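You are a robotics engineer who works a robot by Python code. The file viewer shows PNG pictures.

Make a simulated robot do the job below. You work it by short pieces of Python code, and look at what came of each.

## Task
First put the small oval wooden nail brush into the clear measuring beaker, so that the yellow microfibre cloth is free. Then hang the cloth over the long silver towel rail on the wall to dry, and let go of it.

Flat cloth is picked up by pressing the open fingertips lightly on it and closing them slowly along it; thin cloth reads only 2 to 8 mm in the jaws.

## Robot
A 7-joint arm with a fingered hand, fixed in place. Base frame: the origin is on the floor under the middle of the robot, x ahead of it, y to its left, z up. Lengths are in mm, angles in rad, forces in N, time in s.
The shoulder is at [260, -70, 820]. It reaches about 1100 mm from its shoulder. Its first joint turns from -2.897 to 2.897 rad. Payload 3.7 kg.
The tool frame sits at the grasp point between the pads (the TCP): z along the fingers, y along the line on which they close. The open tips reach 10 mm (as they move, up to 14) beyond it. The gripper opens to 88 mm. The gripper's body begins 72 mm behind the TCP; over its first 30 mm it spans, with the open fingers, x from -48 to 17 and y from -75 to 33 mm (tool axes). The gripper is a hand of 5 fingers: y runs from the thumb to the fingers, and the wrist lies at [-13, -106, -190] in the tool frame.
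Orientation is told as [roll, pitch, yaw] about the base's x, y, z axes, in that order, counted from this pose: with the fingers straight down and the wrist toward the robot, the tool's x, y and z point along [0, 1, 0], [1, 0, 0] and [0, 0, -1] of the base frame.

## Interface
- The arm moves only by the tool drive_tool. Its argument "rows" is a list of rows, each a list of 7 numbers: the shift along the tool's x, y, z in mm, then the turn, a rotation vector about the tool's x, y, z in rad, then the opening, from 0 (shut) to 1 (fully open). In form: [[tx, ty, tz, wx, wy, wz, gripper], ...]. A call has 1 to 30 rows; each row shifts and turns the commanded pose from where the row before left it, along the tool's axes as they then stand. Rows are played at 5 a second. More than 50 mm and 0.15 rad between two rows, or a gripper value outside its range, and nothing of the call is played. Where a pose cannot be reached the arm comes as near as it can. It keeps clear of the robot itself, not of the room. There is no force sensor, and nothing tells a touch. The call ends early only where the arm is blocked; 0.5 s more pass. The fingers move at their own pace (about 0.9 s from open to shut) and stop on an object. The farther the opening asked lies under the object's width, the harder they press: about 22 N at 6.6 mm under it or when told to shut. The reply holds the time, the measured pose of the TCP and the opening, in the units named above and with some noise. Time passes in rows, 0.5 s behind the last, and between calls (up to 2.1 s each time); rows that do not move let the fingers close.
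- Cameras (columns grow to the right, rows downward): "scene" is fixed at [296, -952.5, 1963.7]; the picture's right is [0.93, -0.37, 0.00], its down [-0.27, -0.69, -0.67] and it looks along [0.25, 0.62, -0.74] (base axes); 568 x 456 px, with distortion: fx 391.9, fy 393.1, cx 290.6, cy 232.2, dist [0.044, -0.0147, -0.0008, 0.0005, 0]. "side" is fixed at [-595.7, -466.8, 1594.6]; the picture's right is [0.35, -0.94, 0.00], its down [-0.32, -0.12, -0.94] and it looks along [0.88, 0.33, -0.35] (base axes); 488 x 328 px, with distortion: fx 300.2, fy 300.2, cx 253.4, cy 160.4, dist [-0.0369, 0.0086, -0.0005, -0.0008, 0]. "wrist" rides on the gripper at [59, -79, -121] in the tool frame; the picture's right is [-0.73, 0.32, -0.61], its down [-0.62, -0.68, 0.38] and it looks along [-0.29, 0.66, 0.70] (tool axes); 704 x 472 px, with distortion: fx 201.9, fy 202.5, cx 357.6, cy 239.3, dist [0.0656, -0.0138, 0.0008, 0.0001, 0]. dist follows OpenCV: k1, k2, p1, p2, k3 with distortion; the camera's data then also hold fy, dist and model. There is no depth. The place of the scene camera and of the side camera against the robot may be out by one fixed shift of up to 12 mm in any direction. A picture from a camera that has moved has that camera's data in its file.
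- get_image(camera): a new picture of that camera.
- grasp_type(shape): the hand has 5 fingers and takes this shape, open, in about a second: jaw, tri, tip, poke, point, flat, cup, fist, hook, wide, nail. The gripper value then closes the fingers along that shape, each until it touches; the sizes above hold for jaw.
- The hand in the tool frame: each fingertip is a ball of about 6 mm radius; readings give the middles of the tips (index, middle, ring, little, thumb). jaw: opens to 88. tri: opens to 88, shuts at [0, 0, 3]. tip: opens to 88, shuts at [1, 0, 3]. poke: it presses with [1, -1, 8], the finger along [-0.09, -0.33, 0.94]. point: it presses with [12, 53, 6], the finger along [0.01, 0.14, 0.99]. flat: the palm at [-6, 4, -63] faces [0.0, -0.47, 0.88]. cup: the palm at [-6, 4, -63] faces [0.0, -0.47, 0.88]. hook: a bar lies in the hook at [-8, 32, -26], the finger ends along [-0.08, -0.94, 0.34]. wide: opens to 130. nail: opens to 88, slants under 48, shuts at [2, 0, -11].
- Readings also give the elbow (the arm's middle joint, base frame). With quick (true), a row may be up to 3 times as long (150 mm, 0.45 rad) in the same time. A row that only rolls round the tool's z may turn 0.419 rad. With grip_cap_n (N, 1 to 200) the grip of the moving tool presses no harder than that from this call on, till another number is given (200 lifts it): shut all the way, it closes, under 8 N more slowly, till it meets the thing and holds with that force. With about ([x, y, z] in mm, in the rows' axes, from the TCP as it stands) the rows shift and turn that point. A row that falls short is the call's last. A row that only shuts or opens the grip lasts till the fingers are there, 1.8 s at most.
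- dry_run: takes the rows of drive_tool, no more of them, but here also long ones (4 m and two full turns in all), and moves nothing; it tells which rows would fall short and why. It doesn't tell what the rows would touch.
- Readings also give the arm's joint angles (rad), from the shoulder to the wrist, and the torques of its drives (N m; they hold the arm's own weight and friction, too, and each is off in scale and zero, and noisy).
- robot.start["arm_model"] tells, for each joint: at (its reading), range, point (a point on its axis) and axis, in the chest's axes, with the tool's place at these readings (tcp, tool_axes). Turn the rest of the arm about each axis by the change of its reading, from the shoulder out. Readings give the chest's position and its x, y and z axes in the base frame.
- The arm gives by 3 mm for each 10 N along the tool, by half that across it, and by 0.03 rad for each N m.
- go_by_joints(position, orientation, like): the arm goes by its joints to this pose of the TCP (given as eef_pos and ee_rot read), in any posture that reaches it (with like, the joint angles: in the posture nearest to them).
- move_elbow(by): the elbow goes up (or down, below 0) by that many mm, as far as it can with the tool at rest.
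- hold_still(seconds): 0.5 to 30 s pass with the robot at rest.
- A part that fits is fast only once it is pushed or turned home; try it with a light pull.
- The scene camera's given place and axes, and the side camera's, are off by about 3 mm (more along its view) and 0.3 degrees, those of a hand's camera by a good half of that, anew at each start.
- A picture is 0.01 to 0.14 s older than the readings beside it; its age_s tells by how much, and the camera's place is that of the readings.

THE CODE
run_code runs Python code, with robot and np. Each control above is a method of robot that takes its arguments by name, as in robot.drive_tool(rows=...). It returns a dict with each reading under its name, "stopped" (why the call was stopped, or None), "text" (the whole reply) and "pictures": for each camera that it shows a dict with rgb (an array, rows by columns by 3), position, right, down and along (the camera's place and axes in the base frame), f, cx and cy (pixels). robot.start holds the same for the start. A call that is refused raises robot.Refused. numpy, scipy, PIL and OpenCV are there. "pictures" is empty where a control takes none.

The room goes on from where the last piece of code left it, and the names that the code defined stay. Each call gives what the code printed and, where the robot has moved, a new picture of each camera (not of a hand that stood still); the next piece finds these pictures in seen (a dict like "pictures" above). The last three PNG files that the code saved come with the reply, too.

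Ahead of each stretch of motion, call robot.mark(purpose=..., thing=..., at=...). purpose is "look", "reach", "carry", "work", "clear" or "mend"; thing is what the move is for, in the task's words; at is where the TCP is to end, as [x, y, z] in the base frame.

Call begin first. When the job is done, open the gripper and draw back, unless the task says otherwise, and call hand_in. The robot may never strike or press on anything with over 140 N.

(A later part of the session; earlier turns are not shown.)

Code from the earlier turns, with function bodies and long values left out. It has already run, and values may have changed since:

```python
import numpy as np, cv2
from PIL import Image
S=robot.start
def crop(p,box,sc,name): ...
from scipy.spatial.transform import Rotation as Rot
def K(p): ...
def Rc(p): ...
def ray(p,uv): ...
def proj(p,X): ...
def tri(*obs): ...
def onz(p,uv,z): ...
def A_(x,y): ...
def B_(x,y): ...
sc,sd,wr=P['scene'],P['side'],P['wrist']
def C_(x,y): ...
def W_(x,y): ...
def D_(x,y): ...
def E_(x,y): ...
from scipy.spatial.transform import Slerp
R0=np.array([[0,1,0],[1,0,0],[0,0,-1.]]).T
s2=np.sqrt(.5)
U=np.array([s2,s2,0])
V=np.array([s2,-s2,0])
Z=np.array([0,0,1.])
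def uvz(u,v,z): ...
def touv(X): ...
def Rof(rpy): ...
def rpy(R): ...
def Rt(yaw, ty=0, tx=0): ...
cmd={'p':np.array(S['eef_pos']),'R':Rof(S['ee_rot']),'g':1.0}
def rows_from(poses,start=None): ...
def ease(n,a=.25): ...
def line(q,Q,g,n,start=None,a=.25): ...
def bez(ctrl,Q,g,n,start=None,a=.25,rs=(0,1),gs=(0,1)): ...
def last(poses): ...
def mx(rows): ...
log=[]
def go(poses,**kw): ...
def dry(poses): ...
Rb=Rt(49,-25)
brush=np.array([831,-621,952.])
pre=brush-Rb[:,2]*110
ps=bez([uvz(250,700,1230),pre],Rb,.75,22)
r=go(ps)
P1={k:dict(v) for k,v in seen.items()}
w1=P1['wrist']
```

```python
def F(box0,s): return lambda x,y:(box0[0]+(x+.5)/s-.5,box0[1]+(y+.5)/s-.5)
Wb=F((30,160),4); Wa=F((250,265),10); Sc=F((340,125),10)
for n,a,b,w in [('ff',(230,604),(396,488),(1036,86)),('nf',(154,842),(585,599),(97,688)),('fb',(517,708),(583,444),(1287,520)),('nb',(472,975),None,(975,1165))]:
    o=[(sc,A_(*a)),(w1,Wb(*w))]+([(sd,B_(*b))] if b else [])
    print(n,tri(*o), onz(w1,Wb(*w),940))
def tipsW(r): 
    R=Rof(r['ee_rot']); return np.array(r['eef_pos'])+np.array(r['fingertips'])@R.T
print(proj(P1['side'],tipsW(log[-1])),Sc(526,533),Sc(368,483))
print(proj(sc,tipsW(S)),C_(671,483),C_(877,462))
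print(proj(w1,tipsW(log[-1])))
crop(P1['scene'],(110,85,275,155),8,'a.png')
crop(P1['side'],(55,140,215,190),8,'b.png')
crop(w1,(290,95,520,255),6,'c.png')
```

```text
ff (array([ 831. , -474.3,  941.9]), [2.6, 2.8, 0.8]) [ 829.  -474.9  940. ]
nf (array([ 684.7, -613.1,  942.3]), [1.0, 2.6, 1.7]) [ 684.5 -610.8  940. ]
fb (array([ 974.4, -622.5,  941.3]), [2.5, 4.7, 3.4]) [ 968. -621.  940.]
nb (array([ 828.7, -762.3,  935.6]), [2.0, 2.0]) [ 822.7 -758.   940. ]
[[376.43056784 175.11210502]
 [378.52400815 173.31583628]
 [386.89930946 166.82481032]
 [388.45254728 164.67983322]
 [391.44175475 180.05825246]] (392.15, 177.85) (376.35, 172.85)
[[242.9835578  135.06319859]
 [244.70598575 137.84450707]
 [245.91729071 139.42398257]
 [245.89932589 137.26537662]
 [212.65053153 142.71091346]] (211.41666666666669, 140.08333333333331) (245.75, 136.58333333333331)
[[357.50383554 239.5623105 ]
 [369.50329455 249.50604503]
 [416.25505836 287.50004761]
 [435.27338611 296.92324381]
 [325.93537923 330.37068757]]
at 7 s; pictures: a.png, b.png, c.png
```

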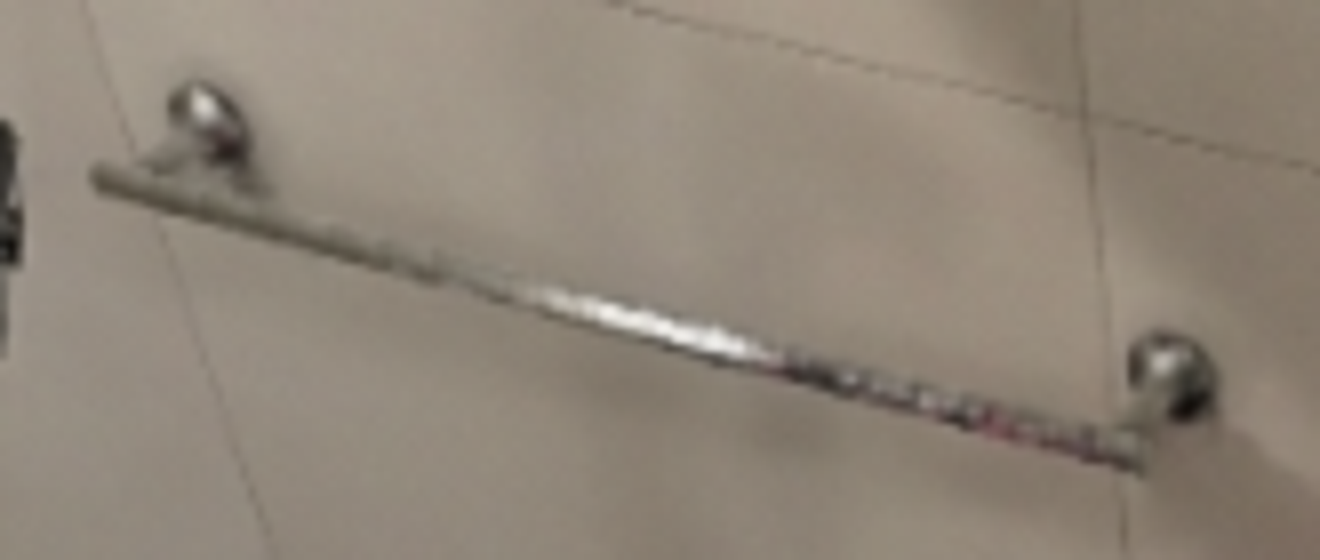

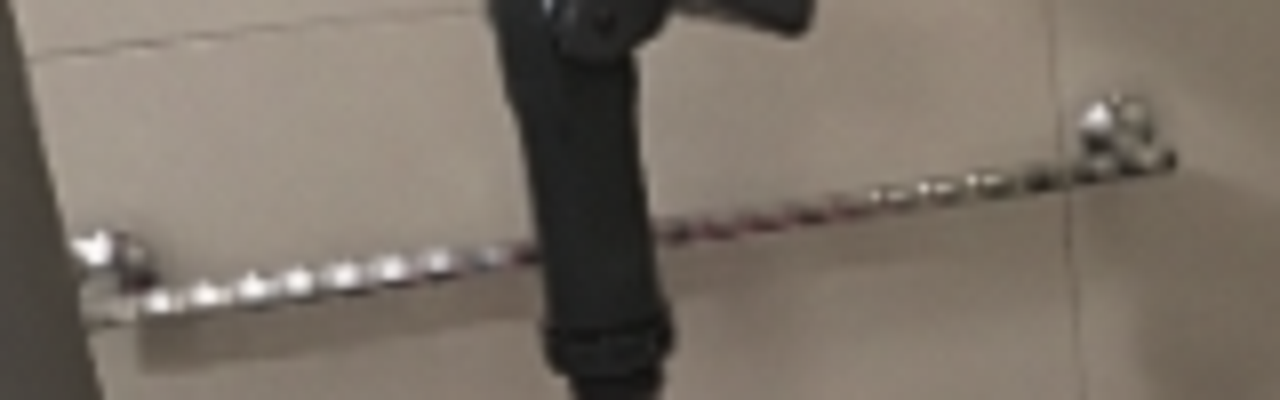

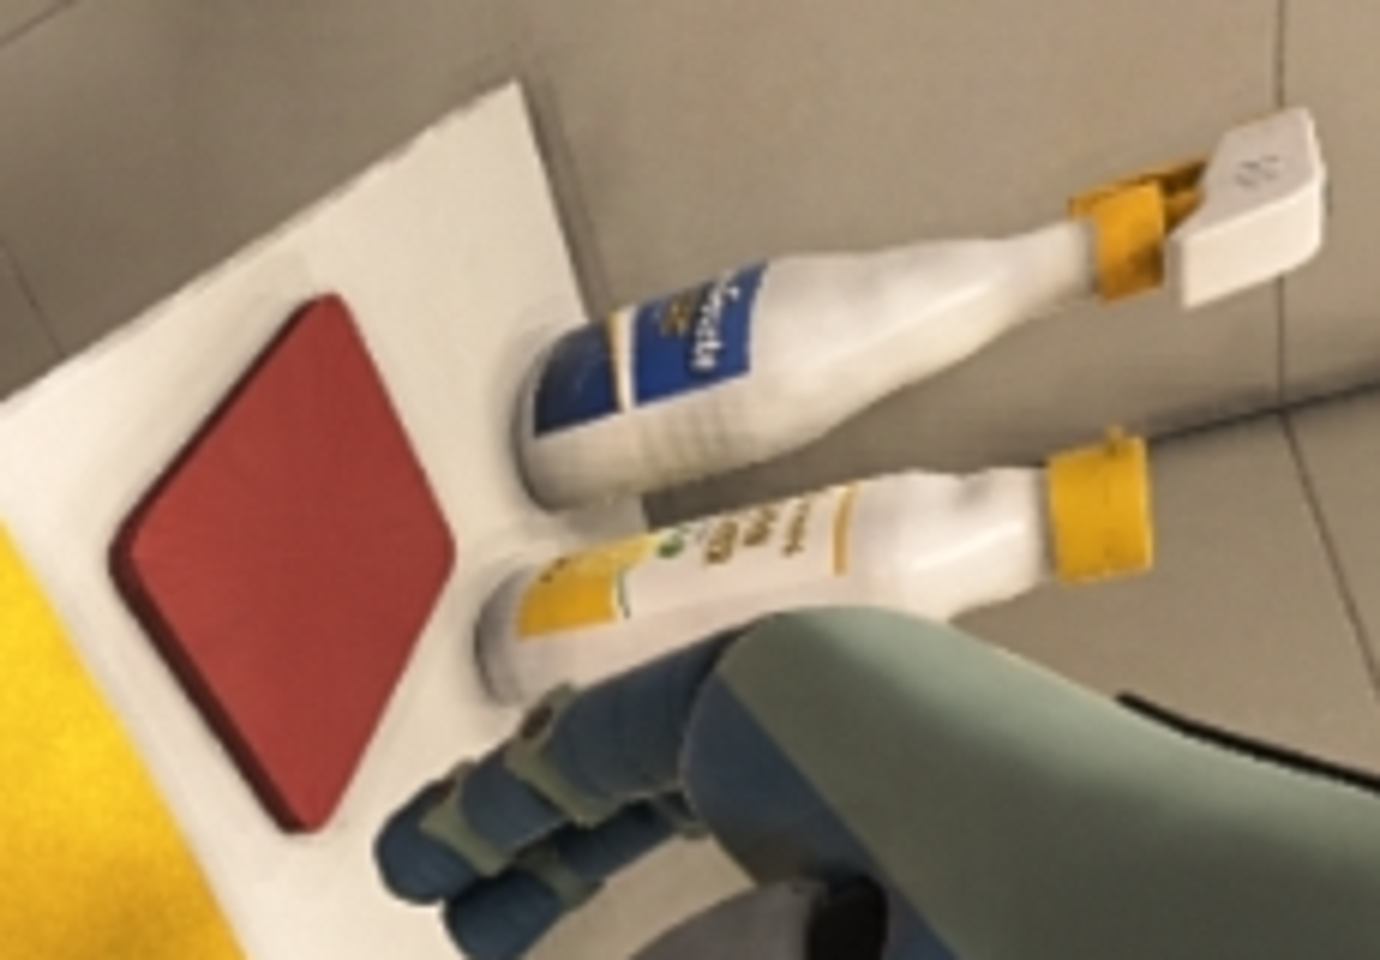

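```python
from scipy.optimize import least_squares
Ra=F((110,85),8); Rb_=F((55,140),8); Wc=F((290,95),6)
cams={'sc':sc,'sd':sd,'w0':wr,'w1':w1}
obs={
'ff':{'sc':A_(230,604),'sd':B_(394,488),'w1':Wb(1036,86)},
'nf':{'sc':A_(154,842),'sd':B_(585,599),'w1':Wb(97,688)},
'fb':{'sc':A_(517,708),'sd':B_(583,444),'w1':Wb(1287,520)},
'nb':{'sc':A_(472,975),'w1':Wb(975,1165)},
'sff':{'sc':A_(316,245),'sd':B_(97,338),'w1':Wc(516,81)},
'snf':{'sc':A_(60,1108),'sd':B_(787,738)},
'cap':{'sc':A_(567,278),'sd':B_(381,156),'w1':Wc(1147,505)},
'rR':{'sc':Ra(1145,461),'sd':Rb_(1175,157),'w0':W_(1122,437)},
'fR':{'sc':Ra(1174,376),'sd':Rb_(1118,125),'w0':W_(1005,228)},
'fL':{'sc':Ra(211,122),'sd':Rb_(112,262)},
}
known=[('sd',tipsW(log[0])[4],Sc(526,537)),('sd',tipsW(log[0])[0],Sc(368,487)),('sc',tipsW(S)[4],C_(671,486)),('sc',tipsW(S)[:2].mean(0),C_(877,465))]
def adj(p,dp,dr):
    q=dict(p); Rm=Rc(p); q['position']=np.array(p['position'])+dp
    Rn=Rot.from_rotvec(dr).as_matrix()@Rm
    q['right'],q['down'],q['along']=Rn; return q
def camfix(x,n,p):
    if n=='sc': return adj(p,x[0:3]+x[3:6],x[6:9])
    if n=='sd': return adj(p,x[0:3]+x[9:12],x[12:15])
    return adj(p,Rc(p).T@x[15:18],x[18:21])
def BA():
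    names=list(obs); X0=[tri(*[(cams[c],uv) for c,uv in obs[n].items()])[0] for n in names]
    def res(x):
        C={n:camfix(x,n,p) for n,p in cams.items()}; r=[]
        for i,n in enumerate(names):
            X=x[21+3*i:24+3*i]
            for c,uv in obs[n].items(): r+=list((proj(C[c],X)[0]-uv)/(.5 if c[0]=='s' else .8))
        for c,X,uv in known: r+=list((proj(C[c],X)[0]-uv)/.8)
        r+=list(x[0:3]/6)+list(x[3:6]/3)+list(x[6:9]/.004)+list(x[9:12]/3)+list(x[12:15]/.004)+list(x[15:18]/1.5)+list(x[18:21]/.003)
        return np.array(r)
    s=least_squares(res,np.r_[np.zeros(21),np.ravel(X0)],x_scale='jac')
    cov=np.linalg.inv(s.jac.T@s.jac); sdv=np.sqrt(np.diag(cov))
    print('cost',s.cost,'n',len(s.fun)); print(s.x[:21].round(3))
    for i,n in enumerate(names): print(n,s.x[21+3*i:24+3*i].round(1),touv(s.x[21+3*i:24+3*i]),sdv[21+3*i:24+3*i].round(1))
    return s.x
xb=BA()
C={n:camfix(xb,n,p) for n,p in cams.items()}
# bristle top centre
print(touv(tri((C['sc'],E_(490,375)),(C['w1'],Wa(565,385)),(C['sd'],(370+290/16-.5,175+228/16-.5)))[0]))
for z in (968,972):
    print([touv(onz(C['w1'],Wa(*a),z)) for a in [(490,300),(640,487),(448,358),(610,545),(525,243),(678,428)]])
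```

```text
cost 13.709555538500084 n 83
[-9.010e-01  2.530e-01 -4.978e+00  3.000e-01  5.690e-01  1.800e-02
  0.000e+00  1.000e-03 -3.000e-03 -5.260e-01 -5.060e-01 -1.262e+00
 -0.000e+00  1.000e-03 -2.000e-03 -2.100e-01 -1.570e-01 -9.740e-01
 -1.000e-03  1.000e-03  1.000e-03]
ff [ 832.7 -471.3  934. ] [255.6 922.1 934. ] [2.8 2.  3.4]
nf [ 684.1 -611.9  934.1] [ 51.  916.5 934.1] [1.4 1.3 2.6]
fb [ 973.5 -621.5  936.5] [ 248.9 1127.8  936.5] [3.2 1.6 3. ]
nb [ 825.6 -762.   935.7] [  45.  1122.6  935.7] [1.9 1.8 2.4]
sff [1117.4 -165.6  927.1] [673.  907.2 927.1] [3.8 3.2 3.4]
snf [ 548.1 -733.4  926.3] [-131.   906.2  926.3] [2.3 1.9 3.3]
cap [1089.  -425.7 1145.6] [ 469.  1071.1 1145.6] [2.8 1.8 1.9]
rR [ 624.8  263.8 1081.4] [ 628.4  255.3 1081.4] [2.3 2.3 3.2]
fR [ 658.   324.4 1081.9] [ 694.7  235.9 1081.9] [2.7 2.9 3.4]
fL [ 256.   726.5 1086.8] [ 694.7 -332.7 1086.8] [3.1 6.8 4.5]
[ 150.1 1025.4  968.8]
[array([ 149.8, 1011.8,  968. ]), array([ 149.7, 1044.6,  968. ]), array([ 142.5, 1011.5,  968. ]), array([ 142.8, 1045. ,  968. ]), array([ 156.9, 1011.4,  968. ]), array([ 157.7, 1045.2,  968. ])]
[array([ 147.6, 1008.6,  972. ]), array([ 147.5, 1040.7,  972. ]), array([ 140.4, 1008.5,  972. ]), array([ 140.7, 1041.1,  972. ]), array([ 154.6, 1008.2,  972. ]), array([ 155.4, 1041.4,  972. ])]
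at 7 s; pictures: none, as the robot has not moved
```

```python
from PIL import ImageDraw
def overlay(p,box,s,curves,name=None,pc=None):
    im=Image.fromarray(p['rgb']).crop(box); im=im.resize((im.width*s,im.height*s),Image.BICUBIC); d=ImageDraw.Draw(im)
    for X,col in curves:
        uv=(proj(pc or p,X)-np.array(box[:2])+.5)*s-.5
        if len(uv)==1: d.ellipse([uv[0,0]-3,uv[0,1]-3,uv[0,0]+3,uv[0,1]+3],outline=col)
        else: d.line([tuple(a) for a in uv],fill=col,width=1)
    if name: im.save(name)
    return im
th=np.linspace(0,2*np.pi,60)
def ell(u,v,z,a,b): return np.array([uvz(u+a*np.cos(t),v+b*np.sin(t),z) for t in th])
cv=[(ell(149.7,1027.5,937,14.5,27),'blue'),(ell(149.7,1027.5,957,14.5,27),'lime')]
a=overlay(C['w1'],(255,270,335,340),9,cv); b=overlay(C['sc'],(410,325,446,357),20,cv)
im=Image.new('RGB',(1440,640)); im.paste(a,(0,0)); im.paste(b,(720,0)); im.save('a.png')
G1=F((380,372),16);G2=F((370,175),16)
bt=tri((C['sc'],G1(447,440)),(C['sd'],G2(902,345)));bb=tri((C['sc'],G1(310,668)),(C['sd'],G2(835,700)));print(bt,bb,touv(bt[0]),touv(bb[0]))
t=touv(bt[0])
cv=[(ell(t[0],t[1],t[2],38,38),'blue'),(ell(t[0],t[1],929,29,29),'red')]
a=overlay(C['sc'],(380,375,432,430),13,cv); b=overlay(C['sd'],(405,185,445,228),16,cv)
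im=Image.new('RGB',(1340,720)); im.paste(a,(0,0)); im.paste(b,(690,0)); im.save('b.png')
```

```text
(array([ 662. , -747.8, 1032.8]), [1.4, 1.4]) (array([ 662.7, -748.7,  930.2]), [0.8, 0.8]) [ -60.7  996.9 1032.8] [-60.8 998.  930.2]
at 7 s; pictures: a.png, b.png
```

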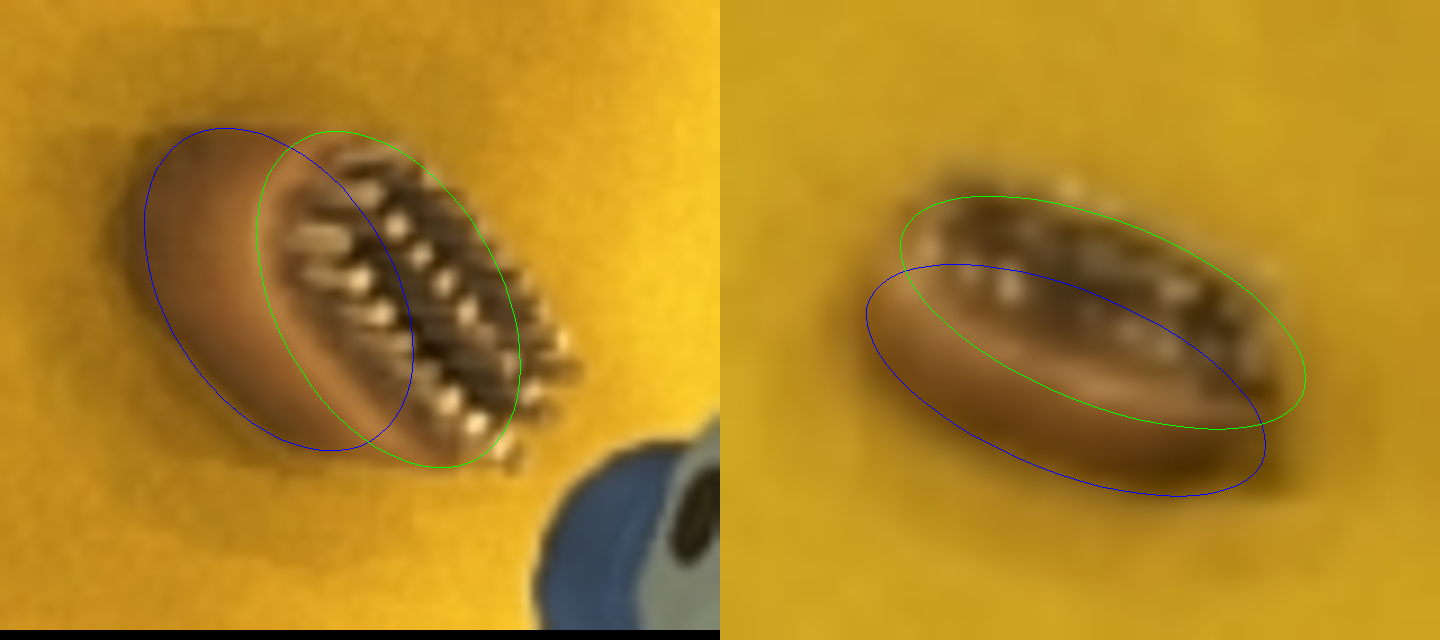

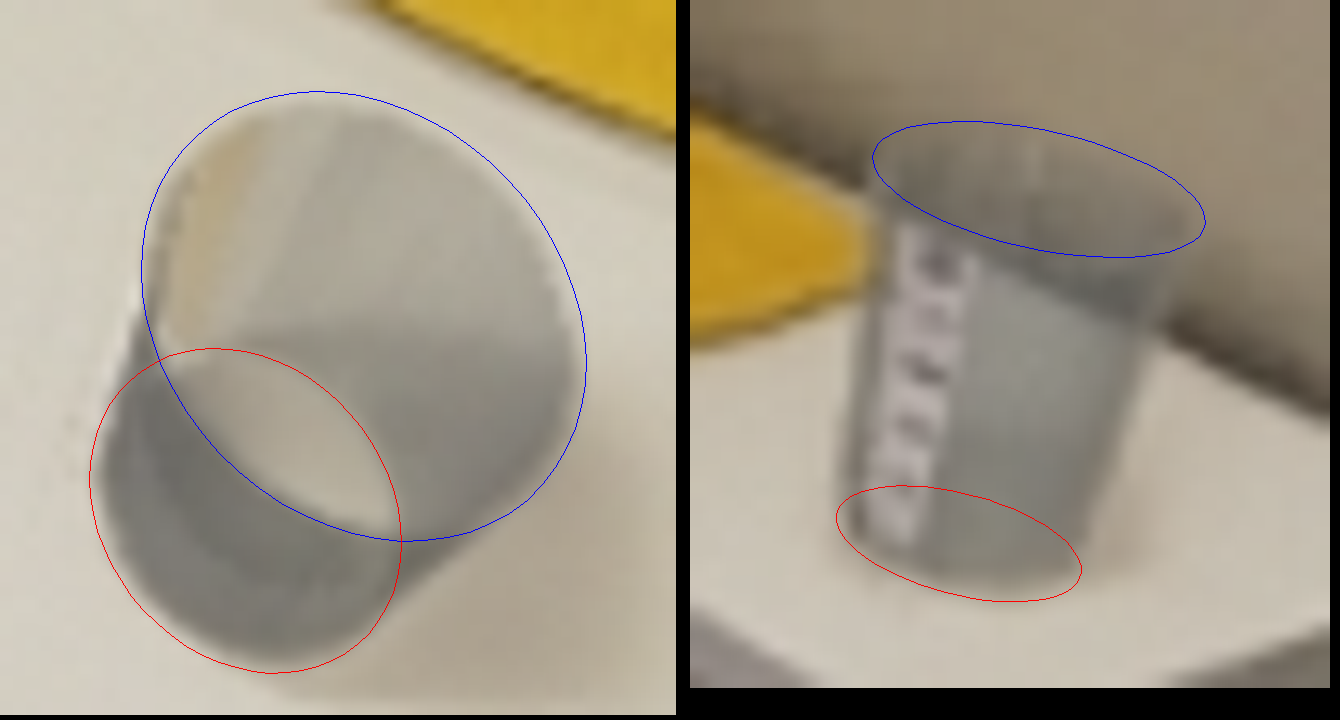

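```python
Rg=Rt(45,-42); pg=uvz(149.7,1015.5,953)
ps=bez([pg+uvz(0,-14,45),pg],Rg,.6,10,rs=(0,.75),gs=(0,.7),a=.35)
Rrel=Rt(-30,15); prel=uvz(-60.7,997.5,1033)
p2=bez([pg+uvz(0,-10,170),prel+uvz(20,0,130),prel+Z*55],Rrel,0,17,start=last(ps))
d=robot.dry_run(rows=rows_from(ps+p2+line(prel,Rrel,0,2,start=last(p2)))); print(d['text'])
if 'every row is in reach' in d['text']:
    robot.mark(purpose="reach",thing="small oval wooden nail brush",at=list(map(float,pg.round())))
    r=go(ps); print([touv(t) for t in tipsW(r)])
```

```text
every row is in reach
fingertips at the last pose, as now bent (base frame): [[700.0, -760.0, 1031.0], [692.0, -773.0, 1028.0], [641.0, -772.0, 1072.0], [634.0, -781.0, 1075.0], [628.0, -727.0, 1031.0]]
rows (10, np.float64(14.0), np.float64(0.054))
clock: 9.4
eef_pos: [823.7, -610.8, 952.9]
ee_rot: [-0.731, 0.001, 0.789]
width: 51.4
shape: tri
fingertips: [[7.1, 31.8, 3.5], [-6.7, 31.6, 3.4], [-20.6, -6.4, -46.3], [-30.8, -7.6, -52.1], [-0.1, -33.2, 2.3]]
joint angles: [0.335, 0.698, -0.988, 1.403, 1.546, 1.306, -2.637]
joint torques: [0.64, -35.05, -4.5, -7.79, 0.71, 0.07, 0.06]
elbow: [548.2, -206.3, 1161.7]
joints allow a turn about the tool's z of: [6.283, -2.094]
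chest position: [261.8, -1.2, 818.6]
chest axes: [[1.0, 0.0001, -0.0012], [0.0, 1.0, 0.0011], [0.0012, -0.0011, 1.0]]
uvz [ 150.5 1014.3  952.9] err [-0.2  1.4 -0.1] rot err [-0.002  0.002 -0.003]
[array([ 182.3, 1011.3,  945.5]), array([ 182.2, 1021.5,  954.8]), array([ 144.1,  998.8, 1001.1]), array([ 143. , 1002.5, 1012.3]), array([ 117.3, 1016.1,  951.3])]
at 9 s; pictures: scene, wrist, side
```

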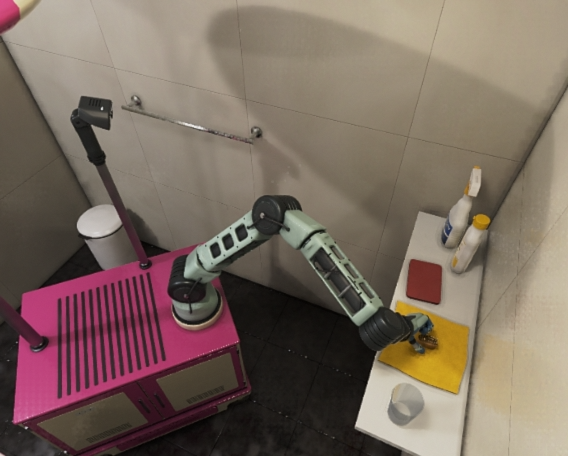

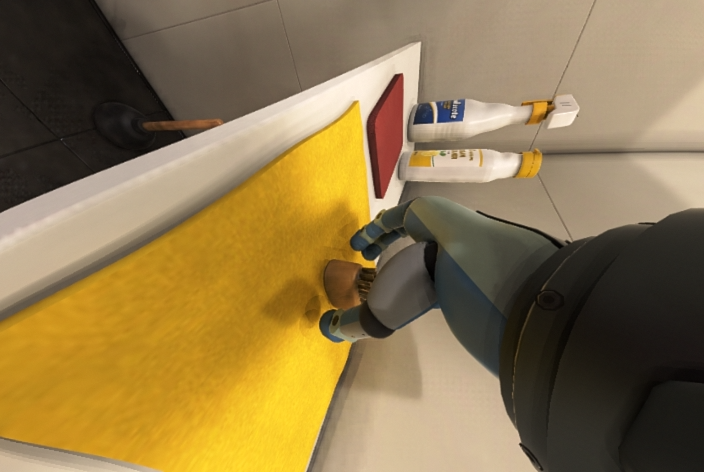

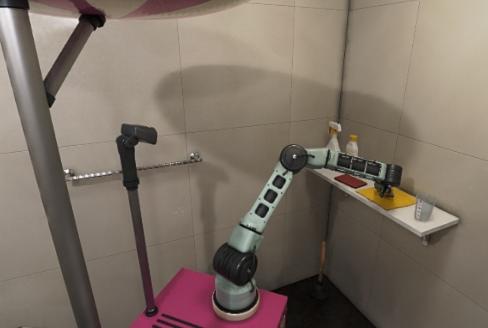

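```python
P2={k:dict(v) for k,v in seen.items()}; w2=P2['wrist']; cams['w2']=w2
c2=camfix(xb,'w2',w2)
cv=[(ell(149.7,1026.5,935,14.5,27),'blue'),(ell(149.7,1026.5,957,14.5,27),'lime')]+[(t[None],'red') for t in tipsW(log[-1])]
overlay(c2,(290,210,410,355),8,cv,'a.png')
crop(w2,(330,30,590,210),5,'b.png')
crop(P2['scene'],(390,300,460,370),12,'c.png')
```

```text
at 9 s; pictures: a.png, b.png, c.png
```

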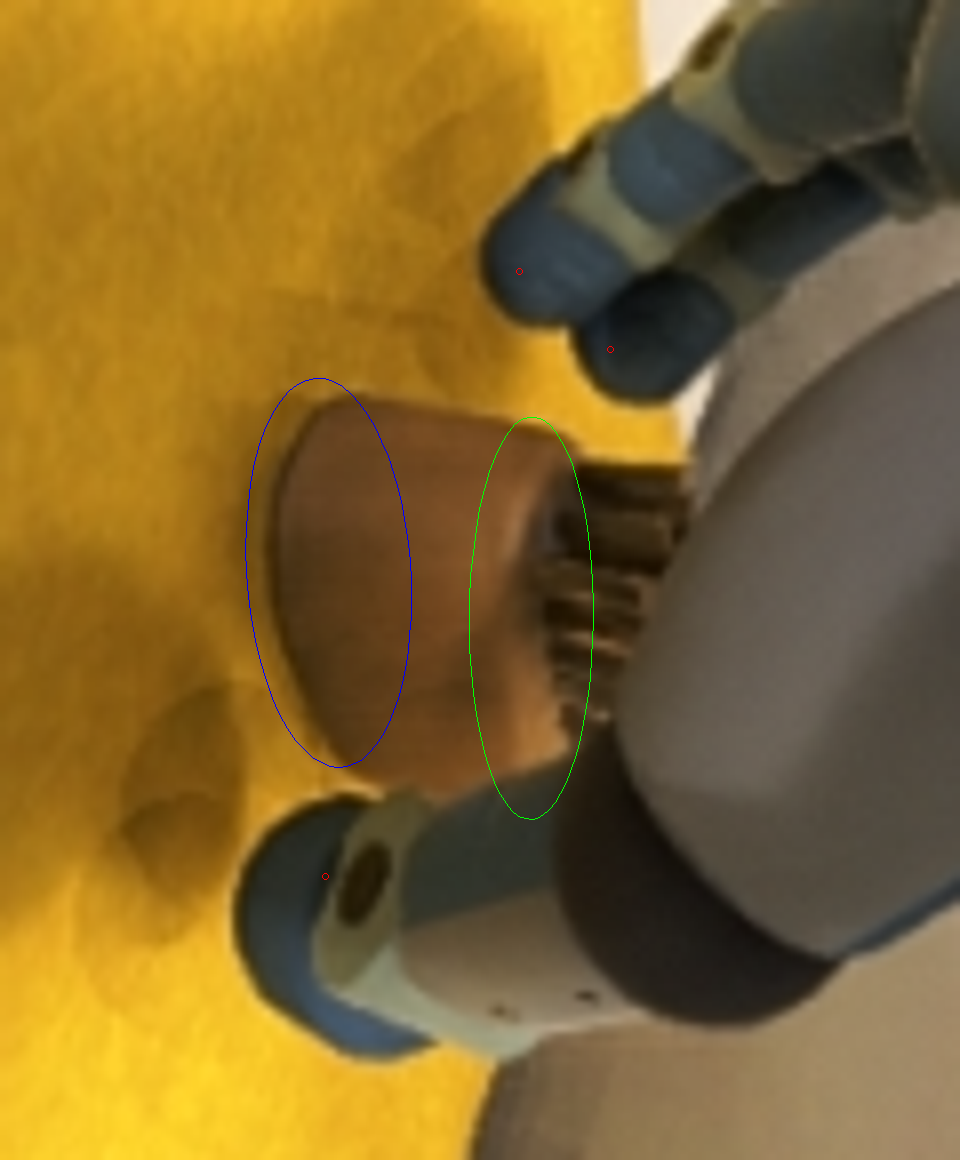

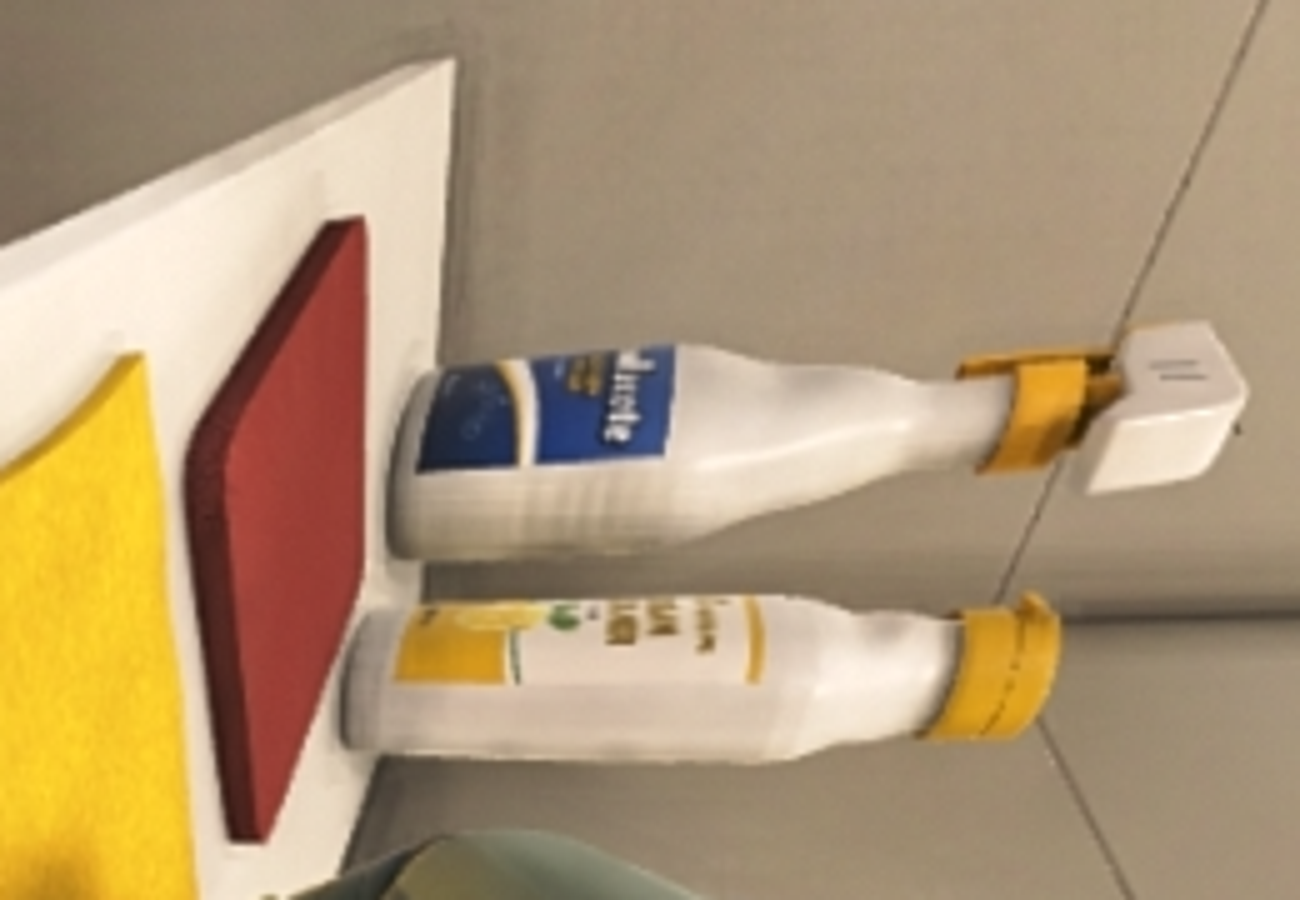

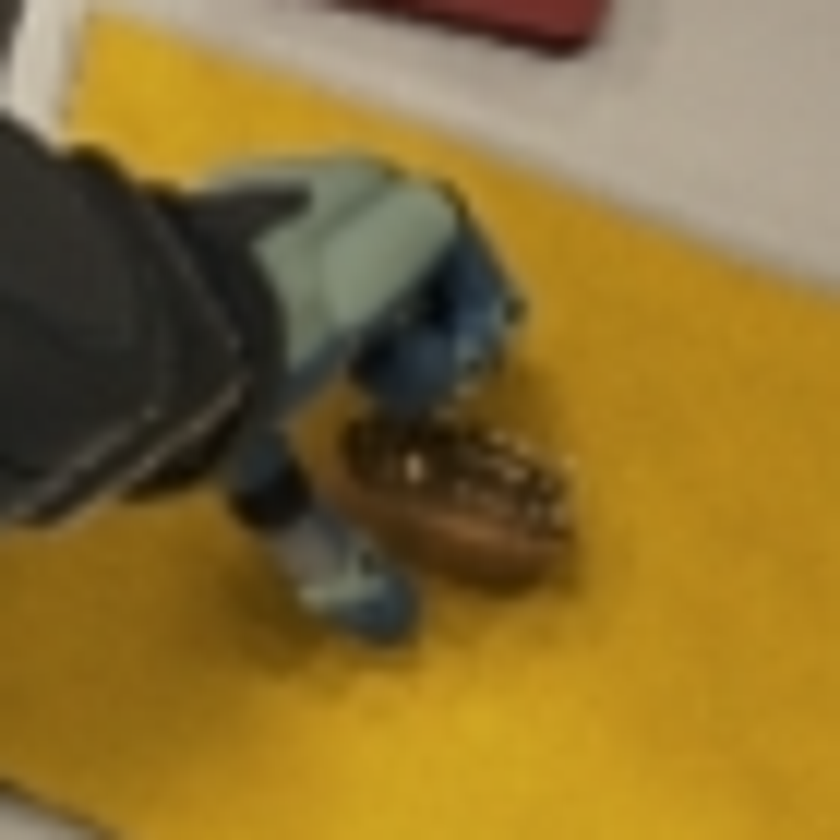

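```python
Wd=F((330,30),5)
obs['ff']['w2']=Wd(142,353); obs['sff']['w2']=Wd(455,59); obs['cap']['w2']=Wd(1042,668)
xb=BA()
pg2=pg+uvz(0,4.5,-.5)
robot.mark(purpose="reach",thing="small oval wooden nail brush",at=list(map(float,pg2.round())))
r=go([(pg+uvz(0,3,-.3),Rg,.52),(pg2,Rg,.42),(pg2,Rg,0.)],grip_cap_n=10); print([touv(t) for t in tipsW(r)])
```

```text
cost 16.761852442413467 n 89
[-8.440e-01  9.810e-01 -5.594e+00  2.440e-01  7.550e-01 -2.520e-01
 -0.000e+00  0.000e+00 -3.000e-03 -4.550e-01 -5.100e-01 -1.147e+00
 -1.000e-03  0.000e+00 -2.000e-03 -7.200e-02 -5.120e-01 -1.462e+00
 -1.000e-03  0.000e+00  2.000e-03]
ff [ 831.5 -472.1  936.4] [254.1 921.7 936.4] [1.8 1.6 1.7]
nf [ 683.8 -611.5  935.2] [ 51.1 916.  935.2] [1.4 1.2 2.5]
fb [ 972.5 -621.   937.7] [ 248.6 1126.7  937.7] [3.1 1.5 2.8]
nb [ 825.1 -761.1  936.7] [  45.2 1121.6  936.7] [1.9 1.7 2.3]
sff [1116.  -167.2  929.5] [670.9 907.3 929.5] [3.  2.8 2.5]
snf [ 547.9 -732.8  927.5] [-130.7  905.6  927.5] [2.3 1.8 3.2]
cap [1086.1 -425.5 1147.4] [ 467.1 1068.9 1147.4] [2.2 1.6 1.5]
rR [ 625.1  264.  1081.9] [ 628.7  255.3 1081.9] [2.3 2.3 3.1]
fR [ 658.2  324.6 1082.3] [ 694.9  235.8 1082.3] [2.7 2.9 3.4]
fL [ 256.3  725.9 1087.1] [ 694.6 -332.1 1087.1] [3.1 6.7 4.4]
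rows (3, np.float64(3.0), np.float64(0.0))
clock: 11.5
eef_pos: [827.1, -615.2, 952.5]
ee_rot: [-0.731, 0.003, 0.789]
width: 23.8
shape: tri
fingertips: [[7.1, 17.7, 3.1], [-7.4, 17.3, 3.5], [-21.0, -5.7, -48.2], [-31.6, -7.1, -53.3], [0.3, -17.3, 2.0]]
joint angles: [0.344, 0.707, -0.983, 1.386, 1.55, 1.306, -2.628]
joint torques: [0.25, -35.28, -4.61, -7.53, 0.67, 0.13, 0.02]
elbow: [549.6, -211.6, 1160.2]
joints allow a turn about the tool's z of: [6.283, -2.094]
chest position: [261.8, -1.2, 818.6]
chest axes: [[1.0, 0.0, -0.0012], [0.0, 1.0, 0.0011], [0.0012, -0.0011, 1.0]]
uvz [ 149.8 1019.9  952.5] err [-0.   0.2  0. ] rot err [-0.     0.002 -0.005]
[array([ 167.5, 1016.6,  945.4]), array([ 167.2, 1027.6,  954.8]), array([ 144.2, 1003.3, 1002.4]), array([ 142.9, 1007.8, 1013.3]), array([ 132.5, 1021. ,  950.9])]
at 11 s; pictures: scene, wrist, side
```

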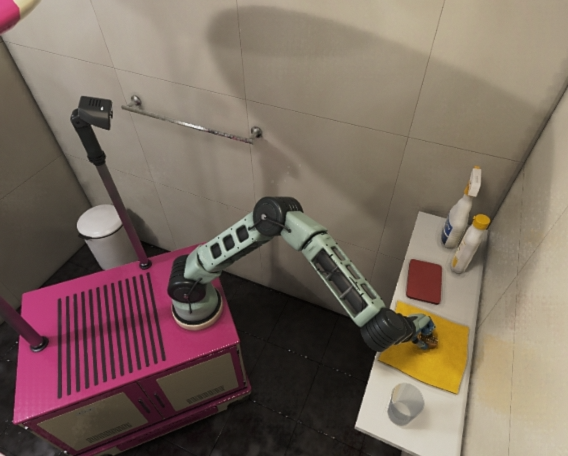

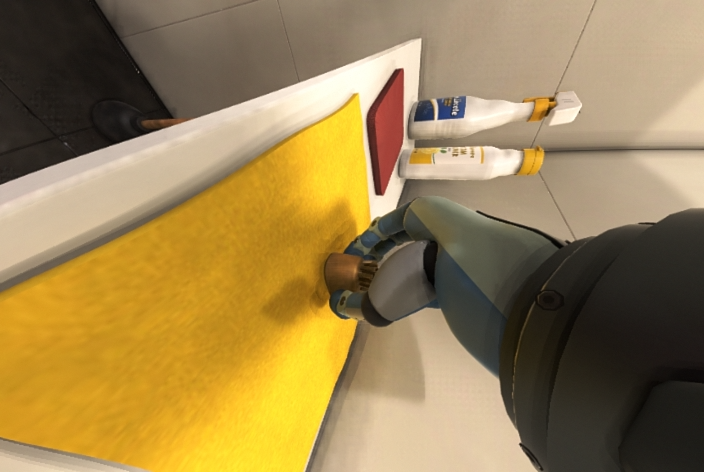

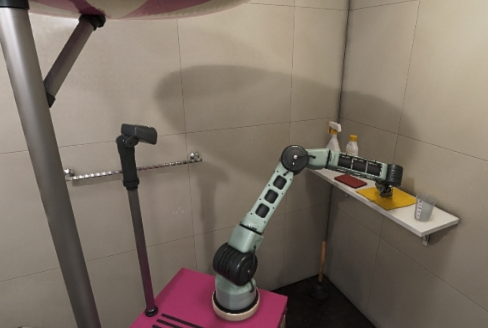

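```python
BK=np.array([-60.7,997.8,1032.])
def clear_beaker(poses):
    pts={'wrist':([-13,-106,-190],70),'j7':([-13,-64,-134],48),'cam':([59,-79,-121],25),'tcp':([0,0,0],38),'thumb':([0,-50,-60],15)}
    out={}
    for k,(x,rad) in pts.items():
        m=1e9
        for q,Q,g in poses:
            w=touv(q+Q@np.array(x)); dh=max(0,np.hypot(w[0]-BK[0],w[1]-BK[1])-37); dz=max(0,w[2]-BK[2]); m=min(m,np.hypot(dh,dz)-rad)
        out[k]=round(m)
    return out
Rrel=Rt(-30,15)
xh=Rt(-30)[:,0]
prel=uvz(BK[0],BK[1],1034)+xh*3
p2=bez([pg2+uvz(0,-5,160),prel+uvz(25,0,125),prel+Z*55],Rrel,0,18,rs=(.1,.92))
print(clear_beaker(p2))
robot.mark(purpose="carry",thing="small oval wooden nail brush",at=list(map(float,prel.round())))
r=go(p2)
```

```text
{'wrist': 59, 'j7': 77, 'cam': 104, 'tcp': 19, 'thumb': 101}
rows (18, np.float64(21.7), np.float64(0.132))
clock: 15.5
eef_pos: [662.5, -745.5, 1088.5]
ee_rot: [0.264, 0.003, -0.523]
width: 22.8
shape: tri
fingertips: [[7.0, 16.3, 3.4], [-8.2, 16.8, 3.4], [-21.0, -3.7, -55.1], [-31.7, -5.4, -58.4], [0.3, -17.3, 2.0]]
joint angles: [0.848, 0.834, -1.072, 0.677, 1.407, 1.625, -0.731]
joint torques: [0.14, -41.91, -3.58, -6.03, 0.47, -0.15, 0.0]
elbow: [473.4, -365.1, 1119.4]
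joints allow a turn about the tool's z of: [1.396, -0.349]
chest position: [261.7, -1.6, 818.7]
chest axes: [[1.0, -0.0001, -0.0011], [0.0001, 1.0, 0.0015], [0.0011, -0.0015, 1.0]]
uvz [ -58.7  995.6 1088.5] err [-1.6  0.4 -0.5] rot err [0.003 0.002 0.   ]
at 16 s; pictures: scene, wrist, side
```

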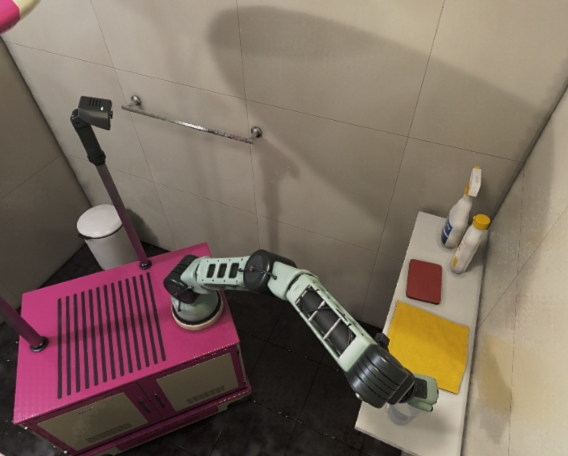

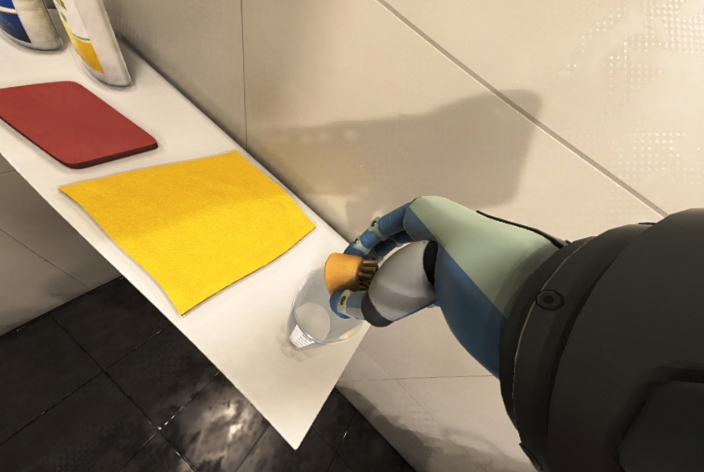

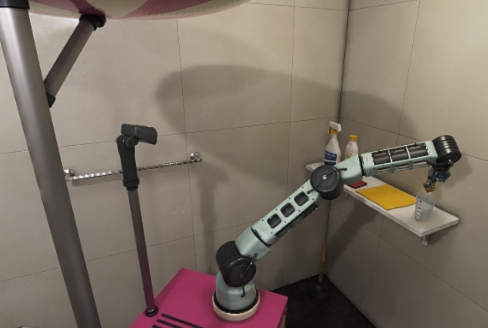

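```python
P3={k:dict(v) for k,v in seen.items()}; w3=P3['wrist']; cams['w3']=w3
c3=camfix(xb,'w3',w3)
cv=[(ell(BK[0],BK[1],1032,36.5,36.5),'blue'),(ell(BK[0],BK[1],930,28,28),'red')]
a=overlay(c3,(275,240,385,365),7,cv); b=overlay(c3,(275,240,385,365),7,[])
im=Image.new('RGB',(1540,875)); im.paste(a,(0,0)); im.paste(b,(770,0)); im.save('a.png')
overlay(camfix(xb,'sd',P3['side']),(400,145,470,230),12,cv+[(t[None],'red') for t in tipsW(log[-1])],'b.png')
crop(w3,(40,135,340,460),4,'c.png')
```

```text
at 16 s; pictures: a.png, b.png, c.png
```

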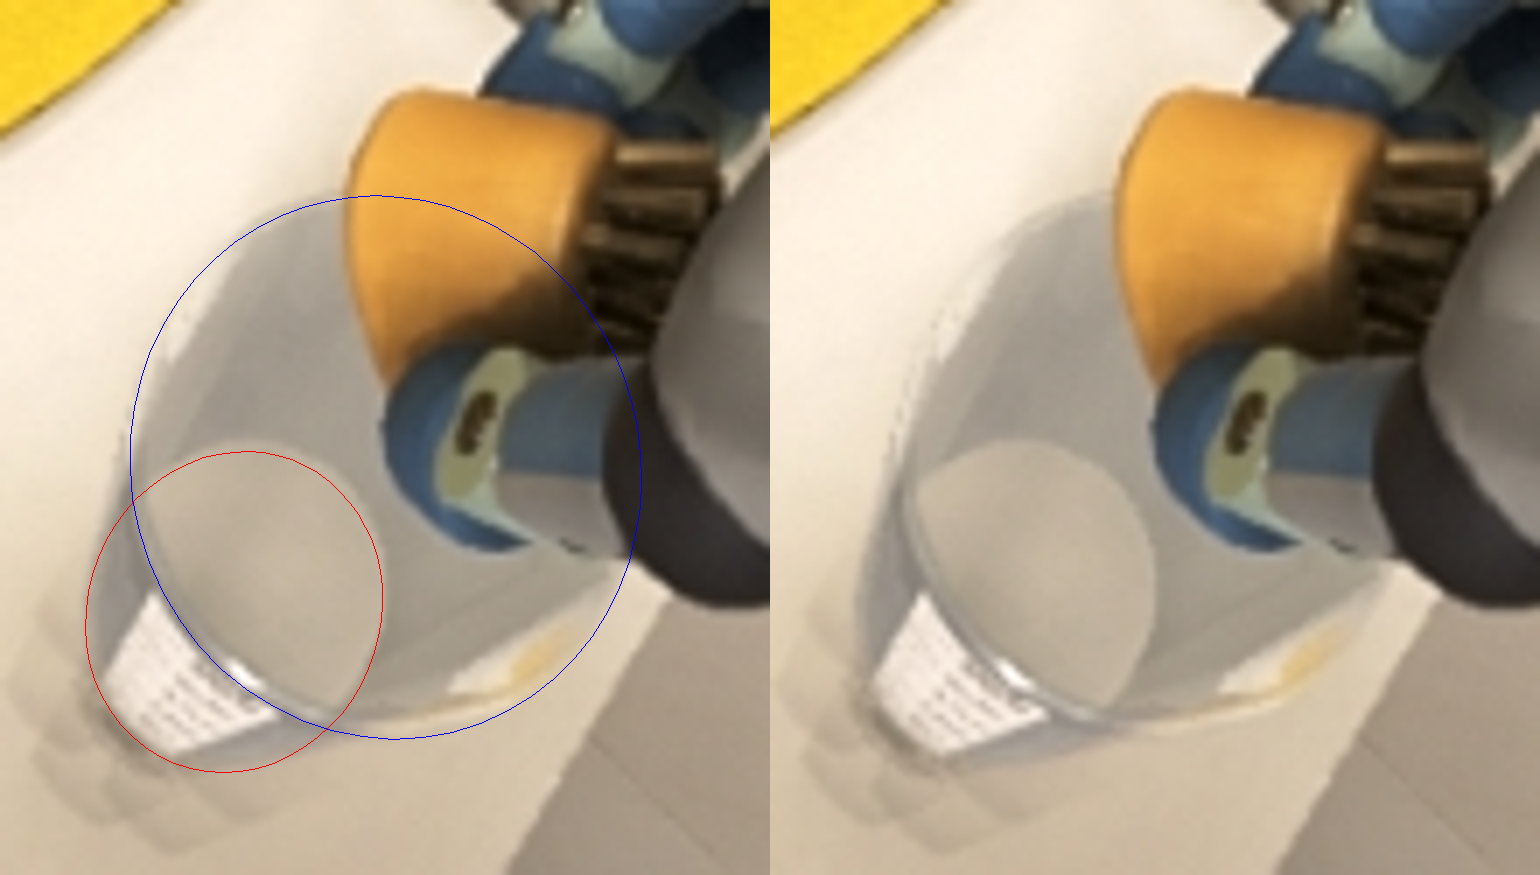

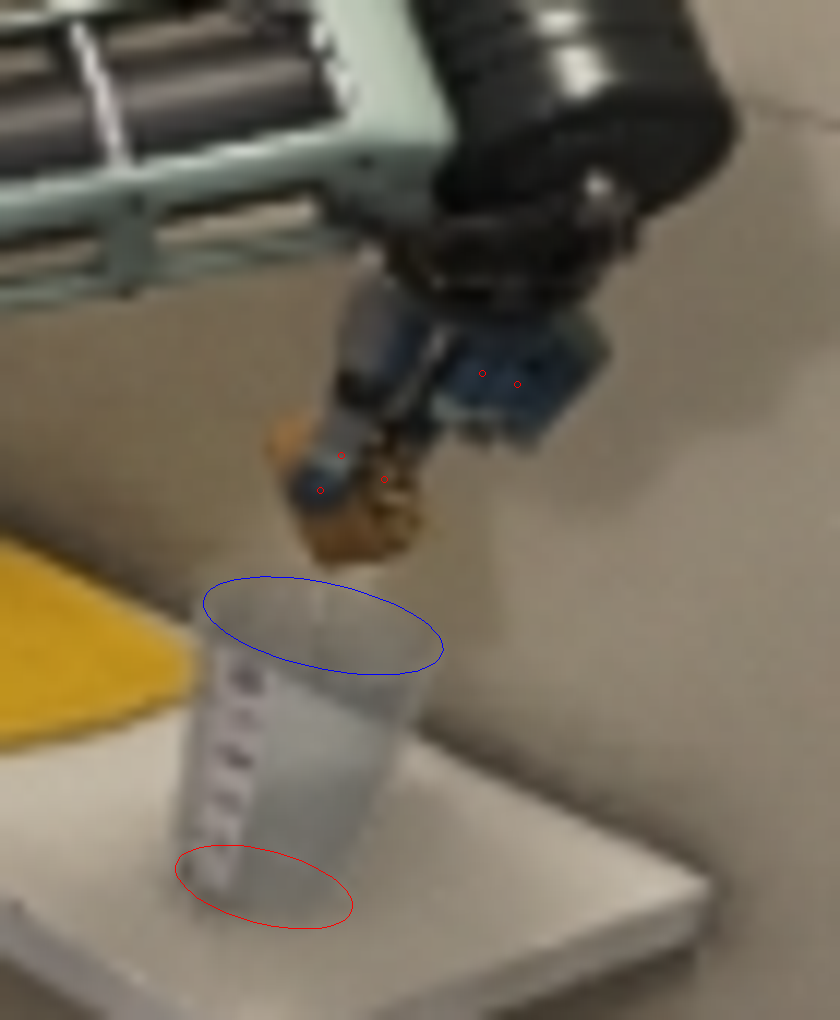

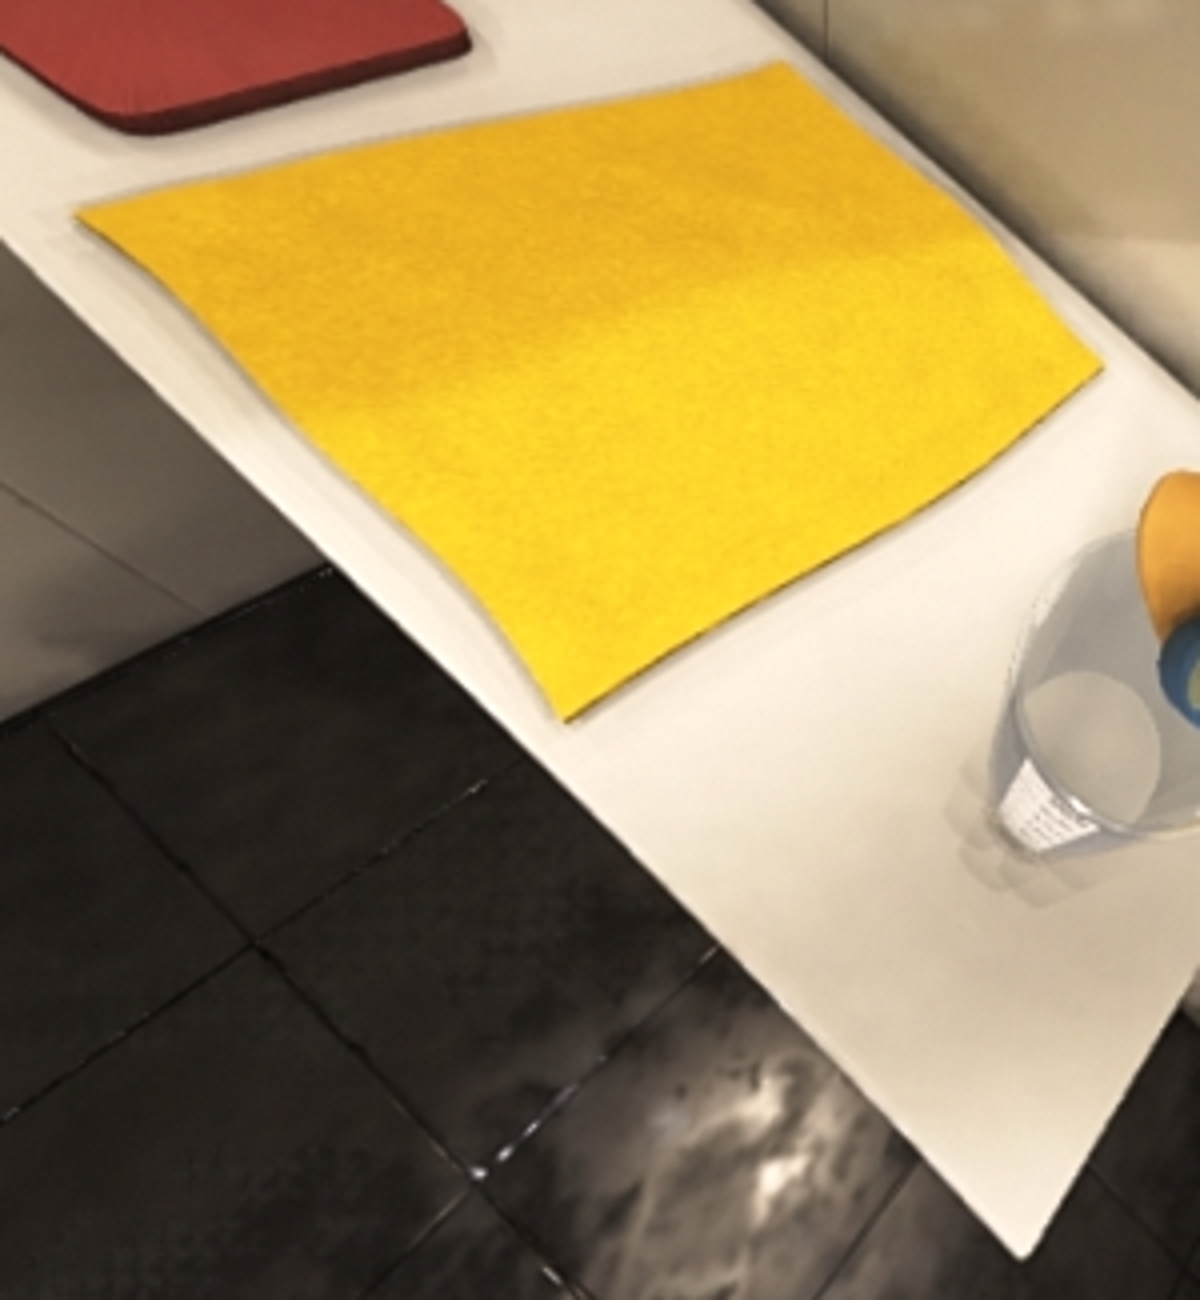

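```python
We=F((40,135),4)
obs['ff']['w3']=We(75,215); obs['nf']['w3']=We(567,723); obs['fb']['w3']=We(786,60); obs['nb']['w3']=We(1105,369); obs['snf']['w3']=We(1024,1263)
xb=BA()
c3=camfix(xb,'w3',w3)
Wf=F((275,240),7)
rim=np.array([touv(onz(c3,Wf(*a),1032)) for a in [(340,192),(230,250),(160,340),(130,450),(150,570),(230,680),(330,728),(420,733),(520,700),(585,630),(610,570)]])
s=least_squares(lambda x:np.hypot(rim[:,0]-x[0],rim[:,1]-x[1])-x[2],[-60,998,36]); print('rim',s.x,s.fun.round(1))
ctr=(s.x[:2]+BK[:2])/2
prel=uvz(ctr[0],ctr[1],1030)+xh*2.5
print(touv(prel))
robot.mark(purpose="carry",thing="small oval wooden nail brush",at=list(map(float,prel.round())))
r=go(line(prel,Rrel,0,6,a=.4))
```

```text
cost 19.404763940952567 n 99
[-1.458e+00 -4.220e-01 -5.358e+00  7.440e-01  2.550e-01 -1.690e-01
 -0.000e+00  1.000e-03 -2.000e-03 -1.109e+00 -3.600e-01 -1.171e+00
 -1.000e-03  1.000e-03 -2.000e-03 -4.750e-01  2.040e-01 -1.917e+00
 -1.000e-03  0.000e+00  1.000e-03]
ff [ 831.1 -472.8  936.2] [253.4 922.  936.2] [1.4 1.2 1.5]
nf [ 683.3 -612.4  934.5] [ 50.1 916.3 934.5] [0.9 0.5 2.1]
fb [ 972.9 -622.2  936.9] [ 248.  1127.9  936.9] [2.9 1.  2.5]
nb [ 824.6 -762.3  935.7] [  44.1 1122.1  935.7] [1.6 1.1 2. ]
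sff [1115.9 -167.8  929.2] [670.4 907.7 929.2] [2.9 2.7 2.2]
snf [ 549.  -734.4  925.7] [-131.1  907.6  925.7] [1.  0.8 2.3]
cap [1086.  -426.4 1147.2] [ 466.4 1069.4 1147.2] [2.1 1.4 1.3]
rR [ 624.5  264.2 1081.2] [ 628.4  254.8 1081.2] [2.2 1.7 2.9]
fR [ 657.6  324.8 1081.7] [ 694.7  235.3 1081.7] [2.6 2.3 3.1]
fL [ 255.2  725.9 1086.9] [ 693.7 -332.9 1086.9] [2.9 6.2 4.2]
rim [-60.29740032 996.2465998   35.92887902] [ 1.3 -0.5 -0.8 -0.3  0.1  0.4  0.2  0.1  0.6 -0.1 -1. ]
[ -58.1  996.4 1030. ]
rows (6, np.float64(13.8), np.float64(0.0))
clock: 17.0
eef_pos: [664.1, -743.7, 1030.8]
ee_rot: [0.264, 0.003, -0.523]
width: 22.8
shape: tri
fingertips: [[7.0, 16.3, 3.4], [-8.2, 16.8, 3.4], [-21.0, -3.7, -55.1], [-31.7, -5.4, -58.4], [0.3, -17.3, 2.0]]
joint angles: [0.744, 0.836, -1.11, 0.908, 1.407, 1.55, -0.883]
joint torques: [0.26, -41.51, -4.67, -6.55, 0.52, -0.13, 0.03]
elbow: [502.6, -341.7, 1118.7]
joints allow a turn about the tool's z of: [1.745, -0.698]
chest position: [261.7, -1.6, 818.7]
chest axes: [[1.0, 0.0, -0.0011], [0.0, 1.0, 0.0015], [0.0011, -0.0015, 1.0]]
uvz [ -56.3  995.5 1030.8] err [0.6 1.9 0.8] rot err [0.003 0.002 0.   ]
at 17 s; pictures: scene, wrist, side
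```

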